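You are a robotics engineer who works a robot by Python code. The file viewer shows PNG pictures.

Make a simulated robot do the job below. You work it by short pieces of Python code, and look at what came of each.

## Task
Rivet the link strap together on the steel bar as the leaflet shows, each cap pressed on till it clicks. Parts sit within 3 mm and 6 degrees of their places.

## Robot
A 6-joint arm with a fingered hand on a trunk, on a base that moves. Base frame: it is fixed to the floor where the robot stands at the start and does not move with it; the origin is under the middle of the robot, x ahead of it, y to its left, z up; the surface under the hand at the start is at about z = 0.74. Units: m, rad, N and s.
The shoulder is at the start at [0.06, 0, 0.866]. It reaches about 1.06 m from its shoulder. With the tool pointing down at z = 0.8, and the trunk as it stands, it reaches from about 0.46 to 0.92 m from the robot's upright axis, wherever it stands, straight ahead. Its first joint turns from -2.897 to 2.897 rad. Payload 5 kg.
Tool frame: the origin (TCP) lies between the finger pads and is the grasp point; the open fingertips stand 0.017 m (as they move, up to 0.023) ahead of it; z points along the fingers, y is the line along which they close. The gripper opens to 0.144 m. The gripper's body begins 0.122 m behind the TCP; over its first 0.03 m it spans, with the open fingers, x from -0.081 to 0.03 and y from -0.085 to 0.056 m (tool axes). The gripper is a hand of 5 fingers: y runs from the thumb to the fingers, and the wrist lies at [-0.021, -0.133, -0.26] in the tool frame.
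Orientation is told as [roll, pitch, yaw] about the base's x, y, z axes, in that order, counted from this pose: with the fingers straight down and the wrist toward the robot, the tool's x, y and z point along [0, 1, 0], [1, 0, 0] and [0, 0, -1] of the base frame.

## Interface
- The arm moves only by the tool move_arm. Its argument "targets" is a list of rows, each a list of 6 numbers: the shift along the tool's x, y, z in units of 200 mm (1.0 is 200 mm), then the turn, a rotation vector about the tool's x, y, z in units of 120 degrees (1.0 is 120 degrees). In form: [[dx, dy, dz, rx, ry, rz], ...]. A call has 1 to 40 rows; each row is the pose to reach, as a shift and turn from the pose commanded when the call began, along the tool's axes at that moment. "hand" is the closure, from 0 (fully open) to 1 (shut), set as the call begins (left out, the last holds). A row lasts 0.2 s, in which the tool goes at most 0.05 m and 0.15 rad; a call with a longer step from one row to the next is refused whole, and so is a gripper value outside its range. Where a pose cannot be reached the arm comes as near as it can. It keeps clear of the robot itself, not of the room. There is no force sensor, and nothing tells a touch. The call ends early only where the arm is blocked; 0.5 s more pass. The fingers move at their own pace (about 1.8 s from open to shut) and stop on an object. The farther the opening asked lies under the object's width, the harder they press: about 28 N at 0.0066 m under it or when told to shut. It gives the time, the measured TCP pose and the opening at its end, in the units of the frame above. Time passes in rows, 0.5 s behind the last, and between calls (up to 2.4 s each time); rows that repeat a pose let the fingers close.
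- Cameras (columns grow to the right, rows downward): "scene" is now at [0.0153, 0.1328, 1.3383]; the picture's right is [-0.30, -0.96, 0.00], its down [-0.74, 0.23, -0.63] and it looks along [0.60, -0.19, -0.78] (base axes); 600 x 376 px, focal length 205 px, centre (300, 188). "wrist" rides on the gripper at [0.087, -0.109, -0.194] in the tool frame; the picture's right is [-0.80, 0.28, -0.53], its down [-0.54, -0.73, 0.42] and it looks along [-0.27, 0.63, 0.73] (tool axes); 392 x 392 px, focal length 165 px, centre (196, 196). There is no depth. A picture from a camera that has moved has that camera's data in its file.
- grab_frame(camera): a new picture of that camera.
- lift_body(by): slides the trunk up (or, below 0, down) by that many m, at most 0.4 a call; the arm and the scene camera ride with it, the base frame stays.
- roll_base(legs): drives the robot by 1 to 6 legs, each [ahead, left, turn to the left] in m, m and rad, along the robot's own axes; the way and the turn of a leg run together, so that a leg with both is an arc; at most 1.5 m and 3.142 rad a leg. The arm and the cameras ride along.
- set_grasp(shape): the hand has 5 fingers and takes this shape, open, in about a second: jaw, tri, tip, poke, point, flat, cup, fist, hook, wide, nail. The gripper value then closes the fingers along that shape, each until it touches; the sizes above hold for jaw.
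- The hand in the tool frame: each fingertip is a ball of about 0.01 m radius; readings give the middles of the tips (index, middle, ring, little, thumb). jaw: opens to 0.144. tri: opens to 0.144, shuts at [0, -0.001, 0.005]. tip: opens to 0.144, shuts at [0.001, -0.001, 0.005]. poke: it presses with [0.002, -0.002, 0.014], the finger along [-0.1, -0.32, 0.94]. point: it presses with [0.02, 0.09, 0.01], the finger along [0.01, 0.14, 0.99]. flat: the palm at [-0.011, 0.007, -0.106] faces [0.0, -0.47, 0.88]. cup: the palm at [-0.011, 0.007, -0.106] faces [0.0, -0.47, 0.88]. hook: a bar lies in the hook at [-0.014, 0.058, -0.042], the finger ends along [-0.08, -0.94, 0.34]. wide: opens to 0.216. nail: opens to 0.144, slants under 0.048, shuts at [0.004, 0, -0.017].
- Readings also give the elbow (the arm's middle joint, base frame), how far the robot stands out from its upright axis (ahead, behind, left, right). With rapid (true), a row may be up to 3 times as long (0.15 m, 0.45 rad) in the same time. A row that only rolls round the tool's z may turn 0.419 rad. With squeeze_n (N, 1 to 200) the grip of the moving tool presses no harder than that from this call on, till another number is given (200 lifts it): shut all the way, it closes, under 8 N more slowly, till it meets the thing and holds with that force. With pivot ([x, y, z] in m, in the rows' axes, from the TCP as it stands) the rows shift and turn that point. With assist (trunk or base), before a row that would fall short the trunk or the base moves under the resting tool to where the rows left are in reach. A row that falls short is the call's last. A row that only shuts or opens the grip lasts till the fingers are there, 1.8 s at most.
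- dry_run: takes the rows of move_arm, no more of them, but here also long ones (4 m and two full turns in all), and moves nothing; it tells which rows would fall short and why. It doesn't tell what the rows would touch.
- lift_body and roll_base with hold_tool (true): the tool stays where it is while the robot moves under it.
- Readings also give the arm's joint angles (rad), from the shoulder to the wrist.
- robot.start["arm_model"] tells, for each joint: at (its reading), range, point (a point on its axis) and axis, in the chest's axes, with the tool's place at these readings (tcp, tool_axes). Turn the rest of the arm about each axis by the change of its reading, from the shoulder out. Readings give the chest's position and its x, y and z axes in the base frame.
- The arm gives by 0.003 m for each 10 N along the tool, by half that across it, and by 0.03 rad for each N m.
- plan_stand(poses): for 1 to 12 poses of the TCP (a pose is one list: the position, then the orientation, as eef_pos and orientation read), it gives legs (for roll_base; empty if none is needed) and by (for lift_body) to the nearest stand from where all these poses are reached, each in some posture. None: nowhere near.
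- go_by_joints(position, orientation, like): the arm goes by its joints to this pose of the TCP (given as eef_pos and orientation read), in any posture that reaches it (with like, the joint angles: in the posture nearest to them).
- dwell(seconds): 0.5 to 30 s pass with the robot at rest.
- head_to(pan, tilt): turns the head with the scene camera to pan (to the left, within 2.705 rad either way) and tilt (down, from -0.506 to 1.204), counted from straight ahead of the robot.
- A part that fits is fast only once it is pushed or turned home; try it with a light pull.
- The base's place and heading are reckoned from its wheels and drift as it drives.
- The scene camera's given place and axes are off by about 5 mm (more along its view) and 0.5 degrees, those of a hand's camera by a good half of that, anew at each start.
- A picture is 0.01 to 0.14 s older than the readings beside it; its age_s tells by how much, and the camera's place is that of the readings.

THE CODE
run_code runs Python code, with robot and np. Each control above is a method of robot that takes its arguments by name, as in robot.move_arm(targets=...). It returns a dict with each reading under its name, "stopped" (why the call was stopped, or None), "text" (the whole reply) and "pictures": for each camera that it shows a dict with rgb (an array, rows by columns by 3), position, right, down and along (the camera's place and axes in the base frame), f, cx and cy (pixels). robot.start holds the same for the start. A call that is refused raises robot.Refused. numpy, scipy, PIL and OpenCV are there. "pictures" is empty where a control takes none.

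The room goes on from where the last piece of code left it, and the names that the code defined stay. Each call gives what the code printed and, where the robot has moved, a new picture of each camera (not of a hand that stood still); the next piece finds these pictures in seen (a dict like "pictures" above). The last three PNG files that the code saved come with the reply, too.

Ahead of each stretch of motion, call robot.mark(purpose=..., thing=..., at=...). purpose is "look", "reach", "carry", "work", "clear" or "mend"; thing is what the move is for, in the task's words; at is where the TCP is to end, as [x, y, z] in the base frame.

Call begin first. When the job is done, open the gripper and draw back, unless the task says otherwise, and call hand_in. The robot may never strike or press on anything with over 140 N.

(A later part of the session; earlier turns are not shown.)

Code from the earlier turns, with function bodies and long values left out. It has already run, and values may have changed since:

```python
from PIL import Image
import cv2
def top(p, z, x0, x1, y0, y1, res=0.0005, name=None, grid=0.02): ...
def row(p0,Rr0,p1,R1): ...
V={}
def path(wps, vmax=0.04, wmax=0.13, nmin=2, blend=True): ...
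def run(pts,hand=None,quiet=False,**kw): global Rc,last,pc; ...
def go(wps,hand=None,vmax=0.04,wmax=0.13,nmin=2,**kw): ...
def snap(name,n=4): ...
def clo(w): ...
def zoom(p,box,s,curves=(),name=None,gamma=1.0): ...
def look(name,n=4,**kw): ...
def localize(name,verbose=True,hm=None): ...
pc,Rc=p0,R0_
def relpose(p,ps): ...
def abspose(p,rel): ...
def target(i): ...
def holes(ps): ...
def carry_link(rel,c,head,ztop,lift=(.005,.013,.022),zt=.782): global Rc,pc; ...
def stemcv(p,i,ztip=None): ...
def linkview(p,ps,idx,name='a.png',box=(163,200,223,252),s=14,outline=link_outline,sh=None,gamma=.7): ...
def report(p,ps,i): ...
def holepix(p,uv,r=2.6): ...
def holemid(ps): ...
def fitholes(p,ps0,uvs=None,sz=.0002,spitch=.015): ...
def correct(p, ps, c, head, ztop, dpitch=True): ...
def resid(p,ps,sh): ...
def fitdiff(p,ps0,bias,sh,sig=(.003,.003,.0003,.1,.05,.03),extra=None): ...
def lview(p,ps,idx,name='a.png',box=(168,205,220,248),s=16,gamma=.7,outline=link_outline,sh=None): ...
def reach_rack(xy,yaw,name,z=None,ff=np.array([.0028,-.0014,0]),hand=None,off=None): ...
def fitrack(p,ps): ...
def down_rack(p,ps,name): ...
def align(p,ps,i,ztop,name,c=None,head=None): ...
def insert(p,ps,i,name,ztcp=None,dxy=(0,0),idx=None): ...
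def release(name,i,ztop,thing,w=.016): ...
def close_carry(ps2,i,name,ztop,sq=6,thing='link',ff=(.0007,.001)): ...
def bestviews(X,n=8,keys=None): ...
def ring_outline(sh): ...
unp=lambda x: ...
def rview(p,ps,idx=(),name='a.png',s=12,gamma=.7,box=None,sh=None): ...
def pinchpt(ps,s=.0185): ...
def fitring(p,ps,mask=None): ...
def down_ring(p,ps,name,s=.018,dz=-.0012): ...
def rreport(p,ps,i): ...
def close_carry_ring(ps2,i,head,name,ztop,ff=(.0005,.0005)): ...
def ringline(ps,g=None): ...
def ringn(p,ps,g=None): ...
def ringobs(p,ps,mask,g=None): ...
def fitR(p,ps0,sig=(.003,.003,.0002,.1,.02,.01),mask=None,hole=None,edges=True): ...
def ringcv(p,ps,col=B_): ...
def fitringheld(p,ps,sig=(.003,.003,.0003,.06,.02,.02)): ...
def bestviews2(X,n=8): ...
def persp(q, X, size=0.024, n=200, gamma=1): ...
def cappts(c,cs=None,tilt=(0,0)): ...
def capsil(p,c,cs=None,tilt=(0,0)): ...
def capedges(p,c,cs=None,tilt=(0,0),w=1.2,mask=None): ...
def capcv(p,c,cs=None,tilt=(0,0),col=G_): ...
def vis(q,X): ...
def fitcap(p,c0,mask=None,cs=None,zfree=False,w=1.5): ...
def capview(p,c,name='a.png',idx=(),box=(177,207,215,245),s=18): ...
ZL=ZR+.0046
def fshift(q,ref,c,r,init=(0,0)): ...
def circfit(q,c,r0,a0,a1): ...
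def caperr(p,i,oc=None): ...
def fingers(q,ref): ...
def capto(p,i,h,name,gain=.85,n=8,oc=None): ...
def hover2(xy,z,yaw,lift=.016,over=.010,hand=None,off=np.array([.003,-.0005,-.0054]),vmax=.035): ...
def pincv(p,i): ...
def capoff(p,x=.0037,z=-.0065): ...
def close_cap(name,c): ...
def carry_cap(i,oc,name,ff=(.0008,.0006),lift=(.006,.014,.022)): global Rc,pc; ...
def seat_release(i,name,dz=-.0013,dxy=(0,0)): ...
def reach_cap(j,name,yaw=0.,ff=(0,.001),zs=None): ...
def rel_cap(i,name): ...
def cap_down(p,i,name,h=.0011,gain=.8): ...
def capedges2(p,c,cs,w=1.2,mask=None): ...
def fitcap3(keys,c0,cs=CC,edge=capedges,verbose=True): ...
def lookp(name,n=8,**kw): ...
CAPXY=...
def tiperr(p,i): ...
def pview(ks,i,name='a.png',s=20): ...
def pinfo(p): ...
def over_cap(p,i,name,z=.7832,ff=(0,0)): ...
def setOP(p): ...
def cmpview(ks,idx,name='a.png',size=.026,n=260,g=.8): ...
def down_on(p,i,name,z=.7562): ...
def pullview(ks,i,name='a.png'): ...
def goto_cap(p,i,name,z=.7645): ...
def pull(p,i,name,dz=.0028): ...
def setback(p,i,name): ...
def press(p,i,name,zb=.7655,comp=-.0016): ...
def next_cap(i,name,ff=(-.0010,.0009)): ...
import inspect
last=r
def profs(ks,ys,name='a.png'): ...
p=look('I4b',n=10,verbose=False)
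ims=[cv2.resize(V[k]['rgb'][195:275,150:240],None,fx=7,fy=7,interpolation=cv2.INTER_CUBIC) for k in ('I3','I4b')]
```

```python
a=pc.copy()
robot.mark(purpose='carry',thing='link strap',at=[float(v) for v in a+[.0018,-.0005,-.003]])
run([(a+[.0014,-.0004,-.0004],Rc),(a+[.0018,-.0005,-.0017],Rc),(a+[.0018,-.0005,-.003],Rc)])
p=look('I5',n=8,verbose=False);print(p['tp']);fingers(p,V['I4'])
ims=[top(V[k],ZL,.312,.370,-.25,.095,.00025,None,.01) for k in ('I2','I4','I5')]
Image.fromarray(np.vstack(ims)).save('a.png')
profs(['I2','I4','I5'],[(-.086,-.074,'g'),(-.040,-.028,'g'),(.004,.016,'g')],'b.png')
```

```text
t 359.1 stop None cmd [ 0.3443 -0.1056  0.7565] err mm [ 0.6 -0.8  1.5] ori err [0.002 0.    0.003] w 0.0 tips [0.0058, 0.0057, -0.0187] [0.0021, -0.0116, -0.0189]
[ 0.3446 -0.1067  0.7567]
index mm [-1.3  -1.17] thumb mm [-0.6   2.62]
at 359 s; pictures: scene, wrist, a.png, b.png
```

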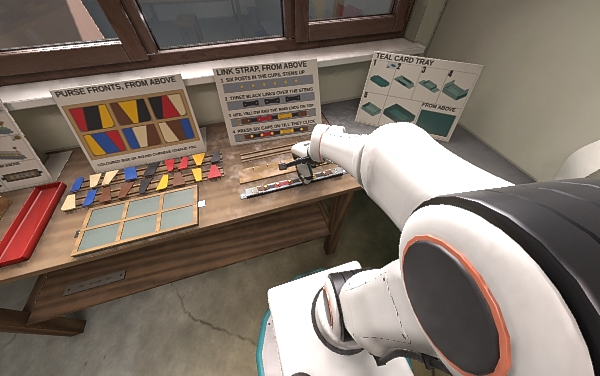

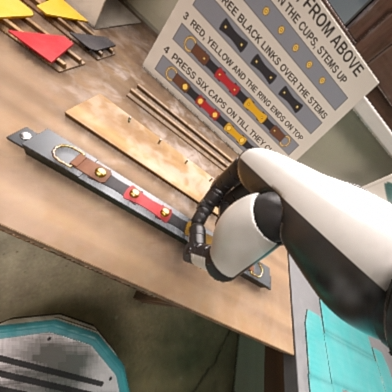

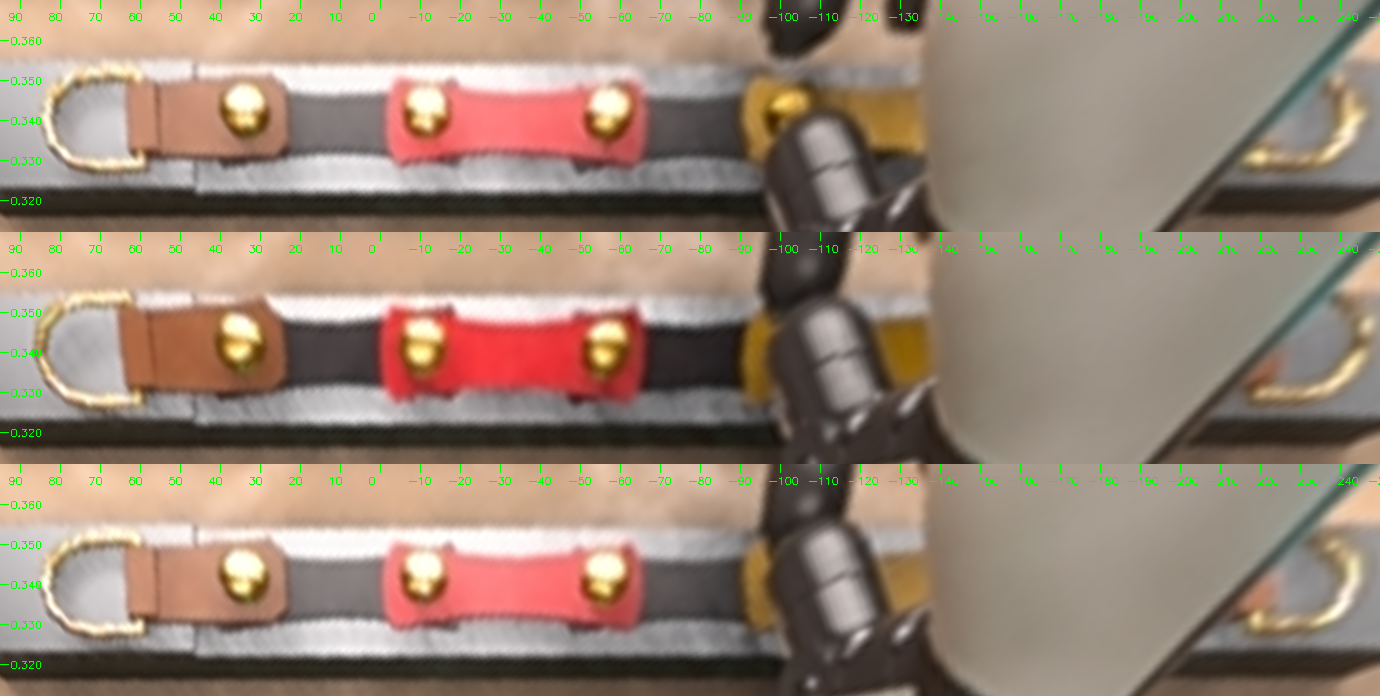

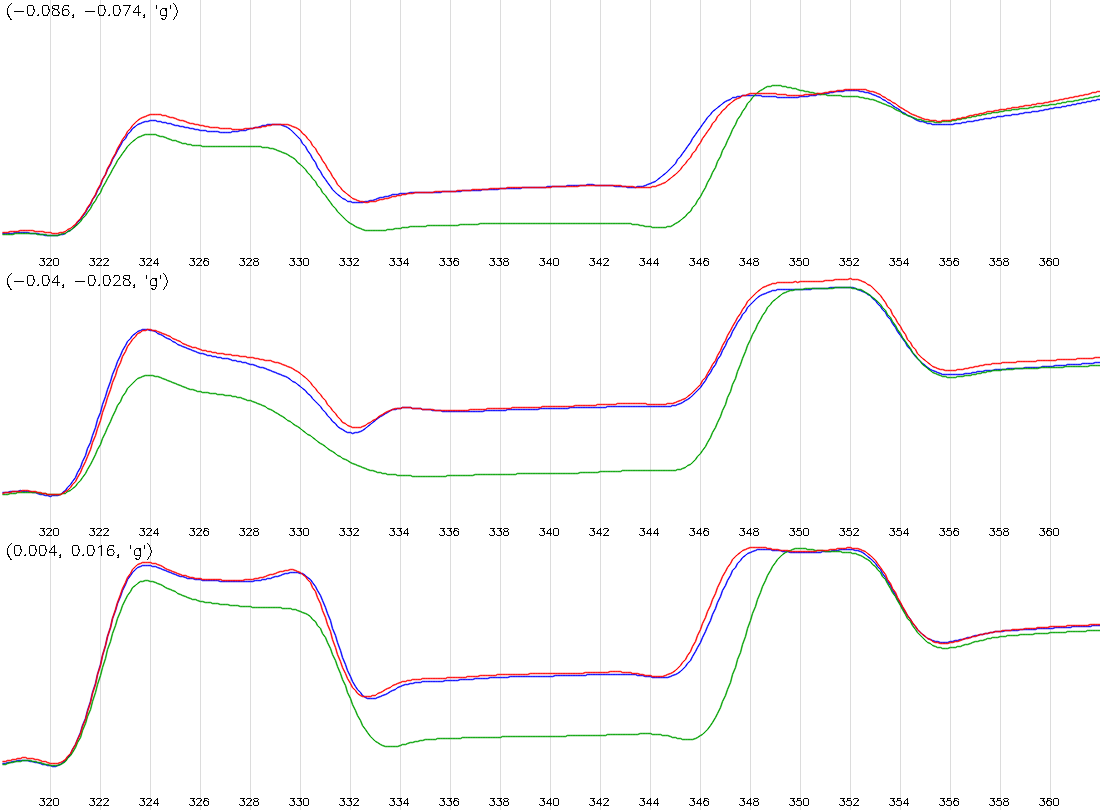

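```python
a=pc.copy()
robot.mark(purpose='clear',thing='link strap',at=[float(v) for v in a+[0,0,.02]])
run([(a+[0,0,.0005],Rc),(a+[0,0,.001],Rc),(a+[0,0,.002],Rc),(a+[0,0,.004],Rc),(a+[0,0,.011],Rc),(a+[0,0,.02],Rc)],hand=clo(.024))
p=look('I6',n=8,verbose=False);print(p['tp'])
ims=[top(V[k],ZL,.312,.370,-.25,.095,.00025,None,.01) for k in ('I2','I6')]
Image.fromarray(np.vstack(ims)).save('a.png')
# plan the retreat
for tgt in ([.43,-.16,.84],[.45,-.165,.86],[.42,-.15,.86]):
    pts=path([(np.array(tgt),Rc)],.04,.13,2)
    print(tgt,robot.dry_run(targets=[[float(v) for v in row(pc,Rc,q,R)] for q,R in pts])['text'][:300])
```

```text
t 361.6 stop None cmd [ 0.3443 -0.1056  0.7765] err mm [-0.6  0.4  1.6] ori err [ 0.001 -0.002  0.003] w 0.0242 tips [0.0045, 0.0229, -0.0164] [0.0026, -0.0241, -0.018]
[ 0.3446 -0.107   0.7766]
[0.43, -0.16, 0.84] every row is in reach
fingertips at the last pose, as now bent (base frame): [[0.453, -0.157, 0.856], [0.425, -0.173, 0.907], [0.42, -0.196, 0.918], [0.418, -0.212, 0.928], [0.406, -0.158, 0.858]]
[0.45, -0.165, 0.86] every row is in reach
fingertips at the last pose, as now bent (base frame): [[0.473, -0.162, 0.876], [0.445, -0.178, 0.927], [0.44, -0.201, 0.938], [0.438, -0.217, 0.948], [0.426, -0.163, 0.878]]
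[0.42, -0.15, 0.86] every row is in reach
fingertips at the last pose, as now bent (base frame): [[0.443, -0.147, 0.876], [0.415, -0.163, 0.927], [0.41, -0.186, 0.938], [0.408, -0.202, 0.948], [0.396, -0.148, 0.878]]
at 362 s; pictures: scene, wrist, a.png
```

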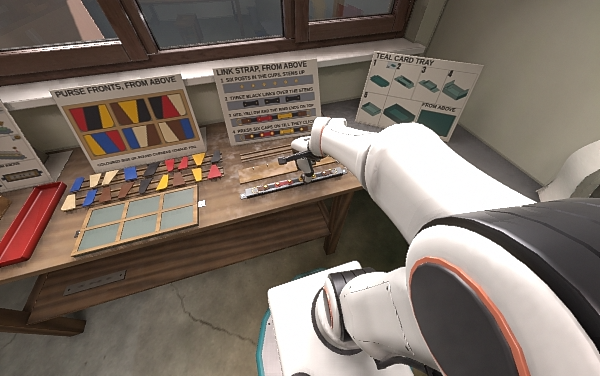

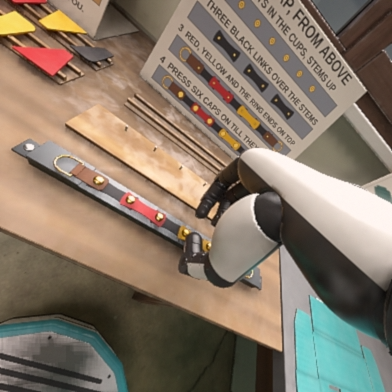

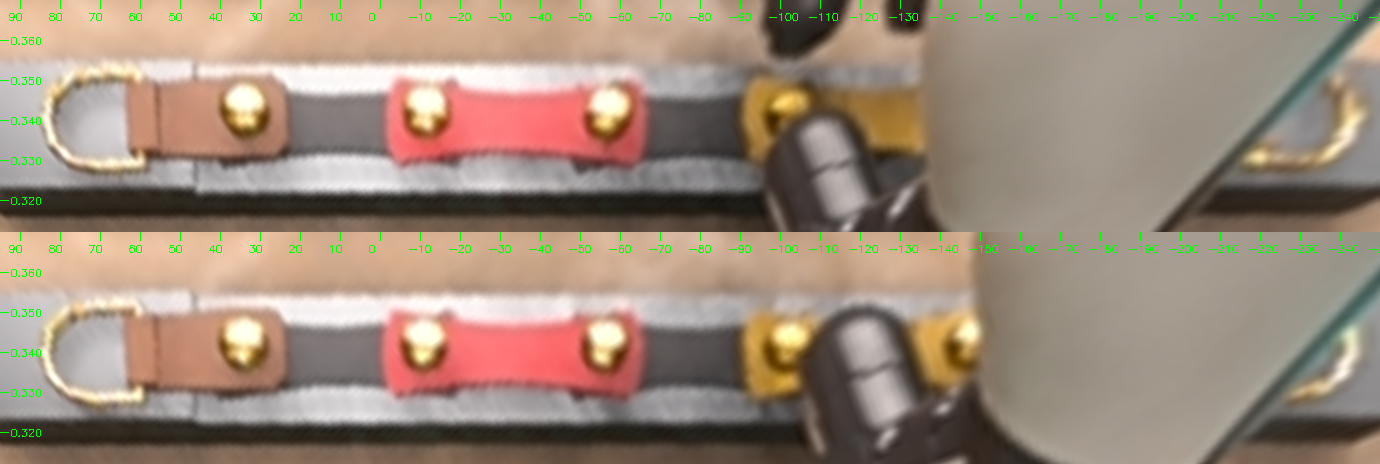

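```python
tgt=np.array([.435,-.150,.88])
robot.mark(purpose='clear',thing='link strap',at=[float(v) for v in tgt])
go([(pc+[.005,-.002,.035],Rc),(tgt,Rc)],hand=0,vmax=.018)
snap('Z',12)
try:
    p=localize('Z')
except Exception as e:
    print(e);p=V['Z']
im=top(p,ZL,.312,.370,-.27,.11,.00028,None,.01)
Image.fromarray(im).save('a.png')
```

```text
t 364.2 stop None cmd [ 0.435 -0.15   0.88 ] err mm [-0.6 -0.9 -0.6] ori err [0.002 0.001 0.003] w 0.1437 tips [0.0003, 0.0809, 0.0035] [0.0, -0.0833, 0.0035]
Z n 427 px 0.07 d [ 0.2  0.3  0.5 -0.1  1.1 -1.4] sd [0.05 0.08 0.1 ] tp [ 0.436  -0.1506  0.8793] ori [0.0009 0.0016 0.0037] tp-cmd [ 1.  -0.6 -0.7] [0.9 1.6 3.7] 0:-0.1 1:-0.0 2:0.0 4:0.0 5:0.2 7:0.0 10:-0.2 11:0.3 12:-0.0 13:0.2 14:-0.0 15:-0.7
at 364 s; pictures: scene, wrist, a.png
```

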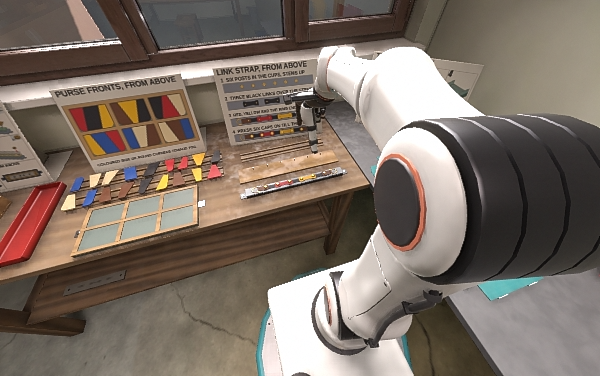

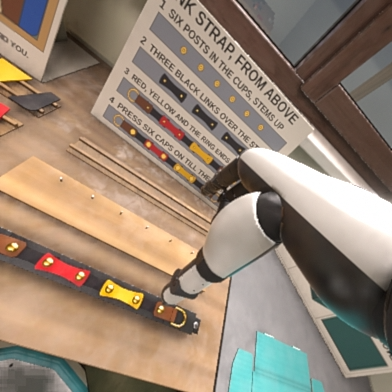

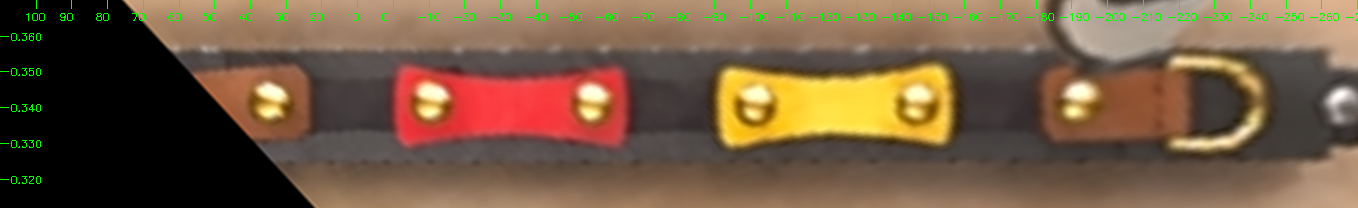

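```python
def capc(p,y,z=ZL+.002):
    im=top(p,z,.330,.351,y-.010,y+.010,.0001,None,0).astype(float)
    return im
im=top(p,ZL,.320,.362,-.255,.045,.0001,None,0).astype(float)
xs=np.arange(.362,.320,-.0001)[:im.shape[0]];ys=np.arange(.045,-.255,-.0001)[:im.shape[1]]
def mid(y0,y1,f):
    c=(ys<y1)&(ys>y0);g=f(im[:,c]).mean(1);m=(xs>.326)&(xs<.355);g=g[m];x=xs[m]
    w=np.clip((g-g.min())/(g.max()-g.min()),0,1)>.5;return x[w].mean()
sat=lambda a:a[...,0]-a[...,2]
for n,(ya,yb) in dict(red=(-.0225,-.0465),yellow=(-.1125,-.1365),ringR=(-.1835,-.211)).items():
    xa,xb=mid(ya-.002,ya+.002,sat),mid(yb-.002,yb+.002,sat);print(n,round(xa,4),round(xb,4),'deg',round(np.degrees((xb-xa)/(ya-yb)),1))
s=[robot.grab_frame(camera='scene')['pictures']['scene']['rgb'].astype(float) for _ in range(6)]
s=np.mean(s,0).astype(np.uint8)
Image.fromarray(cv2.resize(s[50:270,0:400],None,fx=3.4,fy=3.4,interpolation=cv2.INTER_CUBIC)).save('a.png')
s0=robot.start['pictures']['scene']['rgb'];Image.fromarray(cv2.resize(s0,None,fx=2.2,fy=2.2,interpolation=cv2.INTER_CUBIC)).save('b.png')
```

```text
red 0.3404 0.3401 deg -0.6
yellow 0.3403 0.3408 deg 1.1
ringR 0.3413 0.3412 deg -0.3
at 364 s; pictures: a.png, b.png
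```

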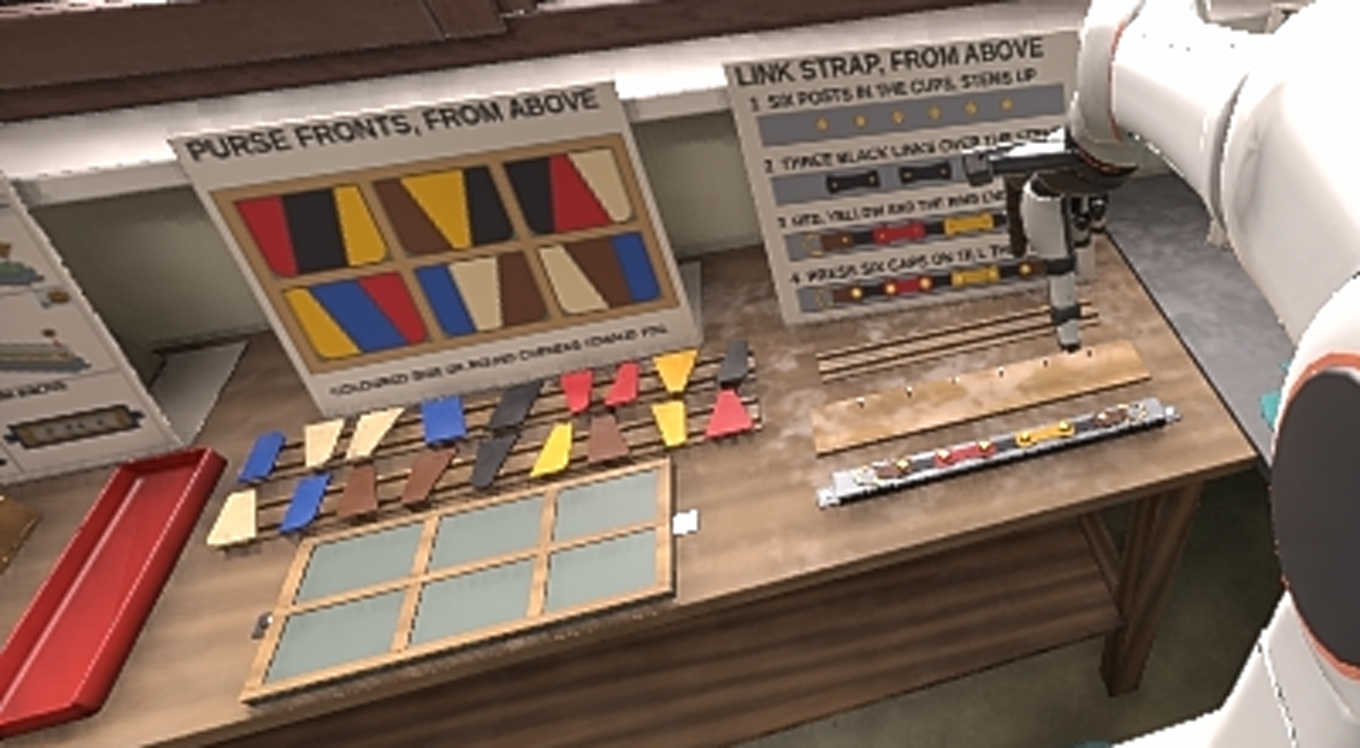

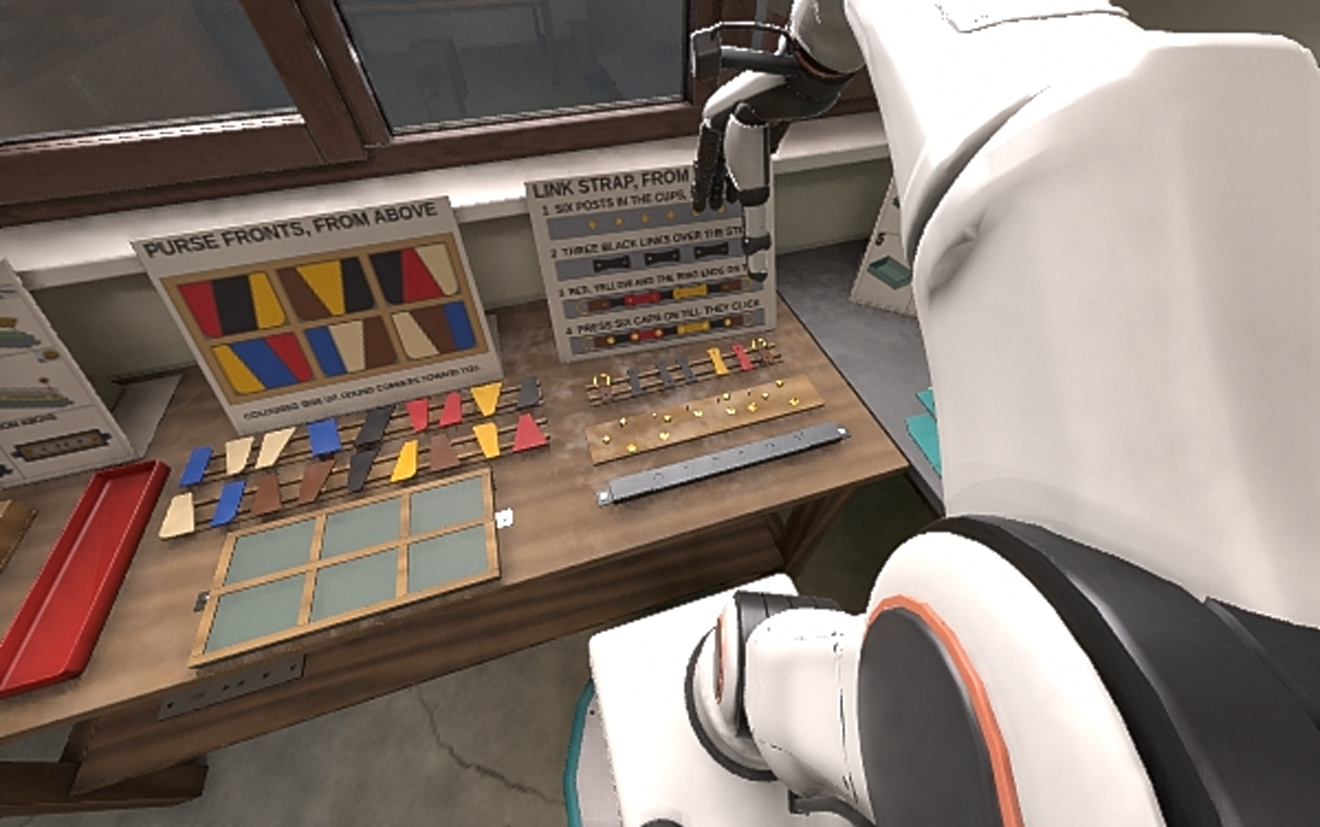

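Request:
hand_in()

```text
Handed in.
```

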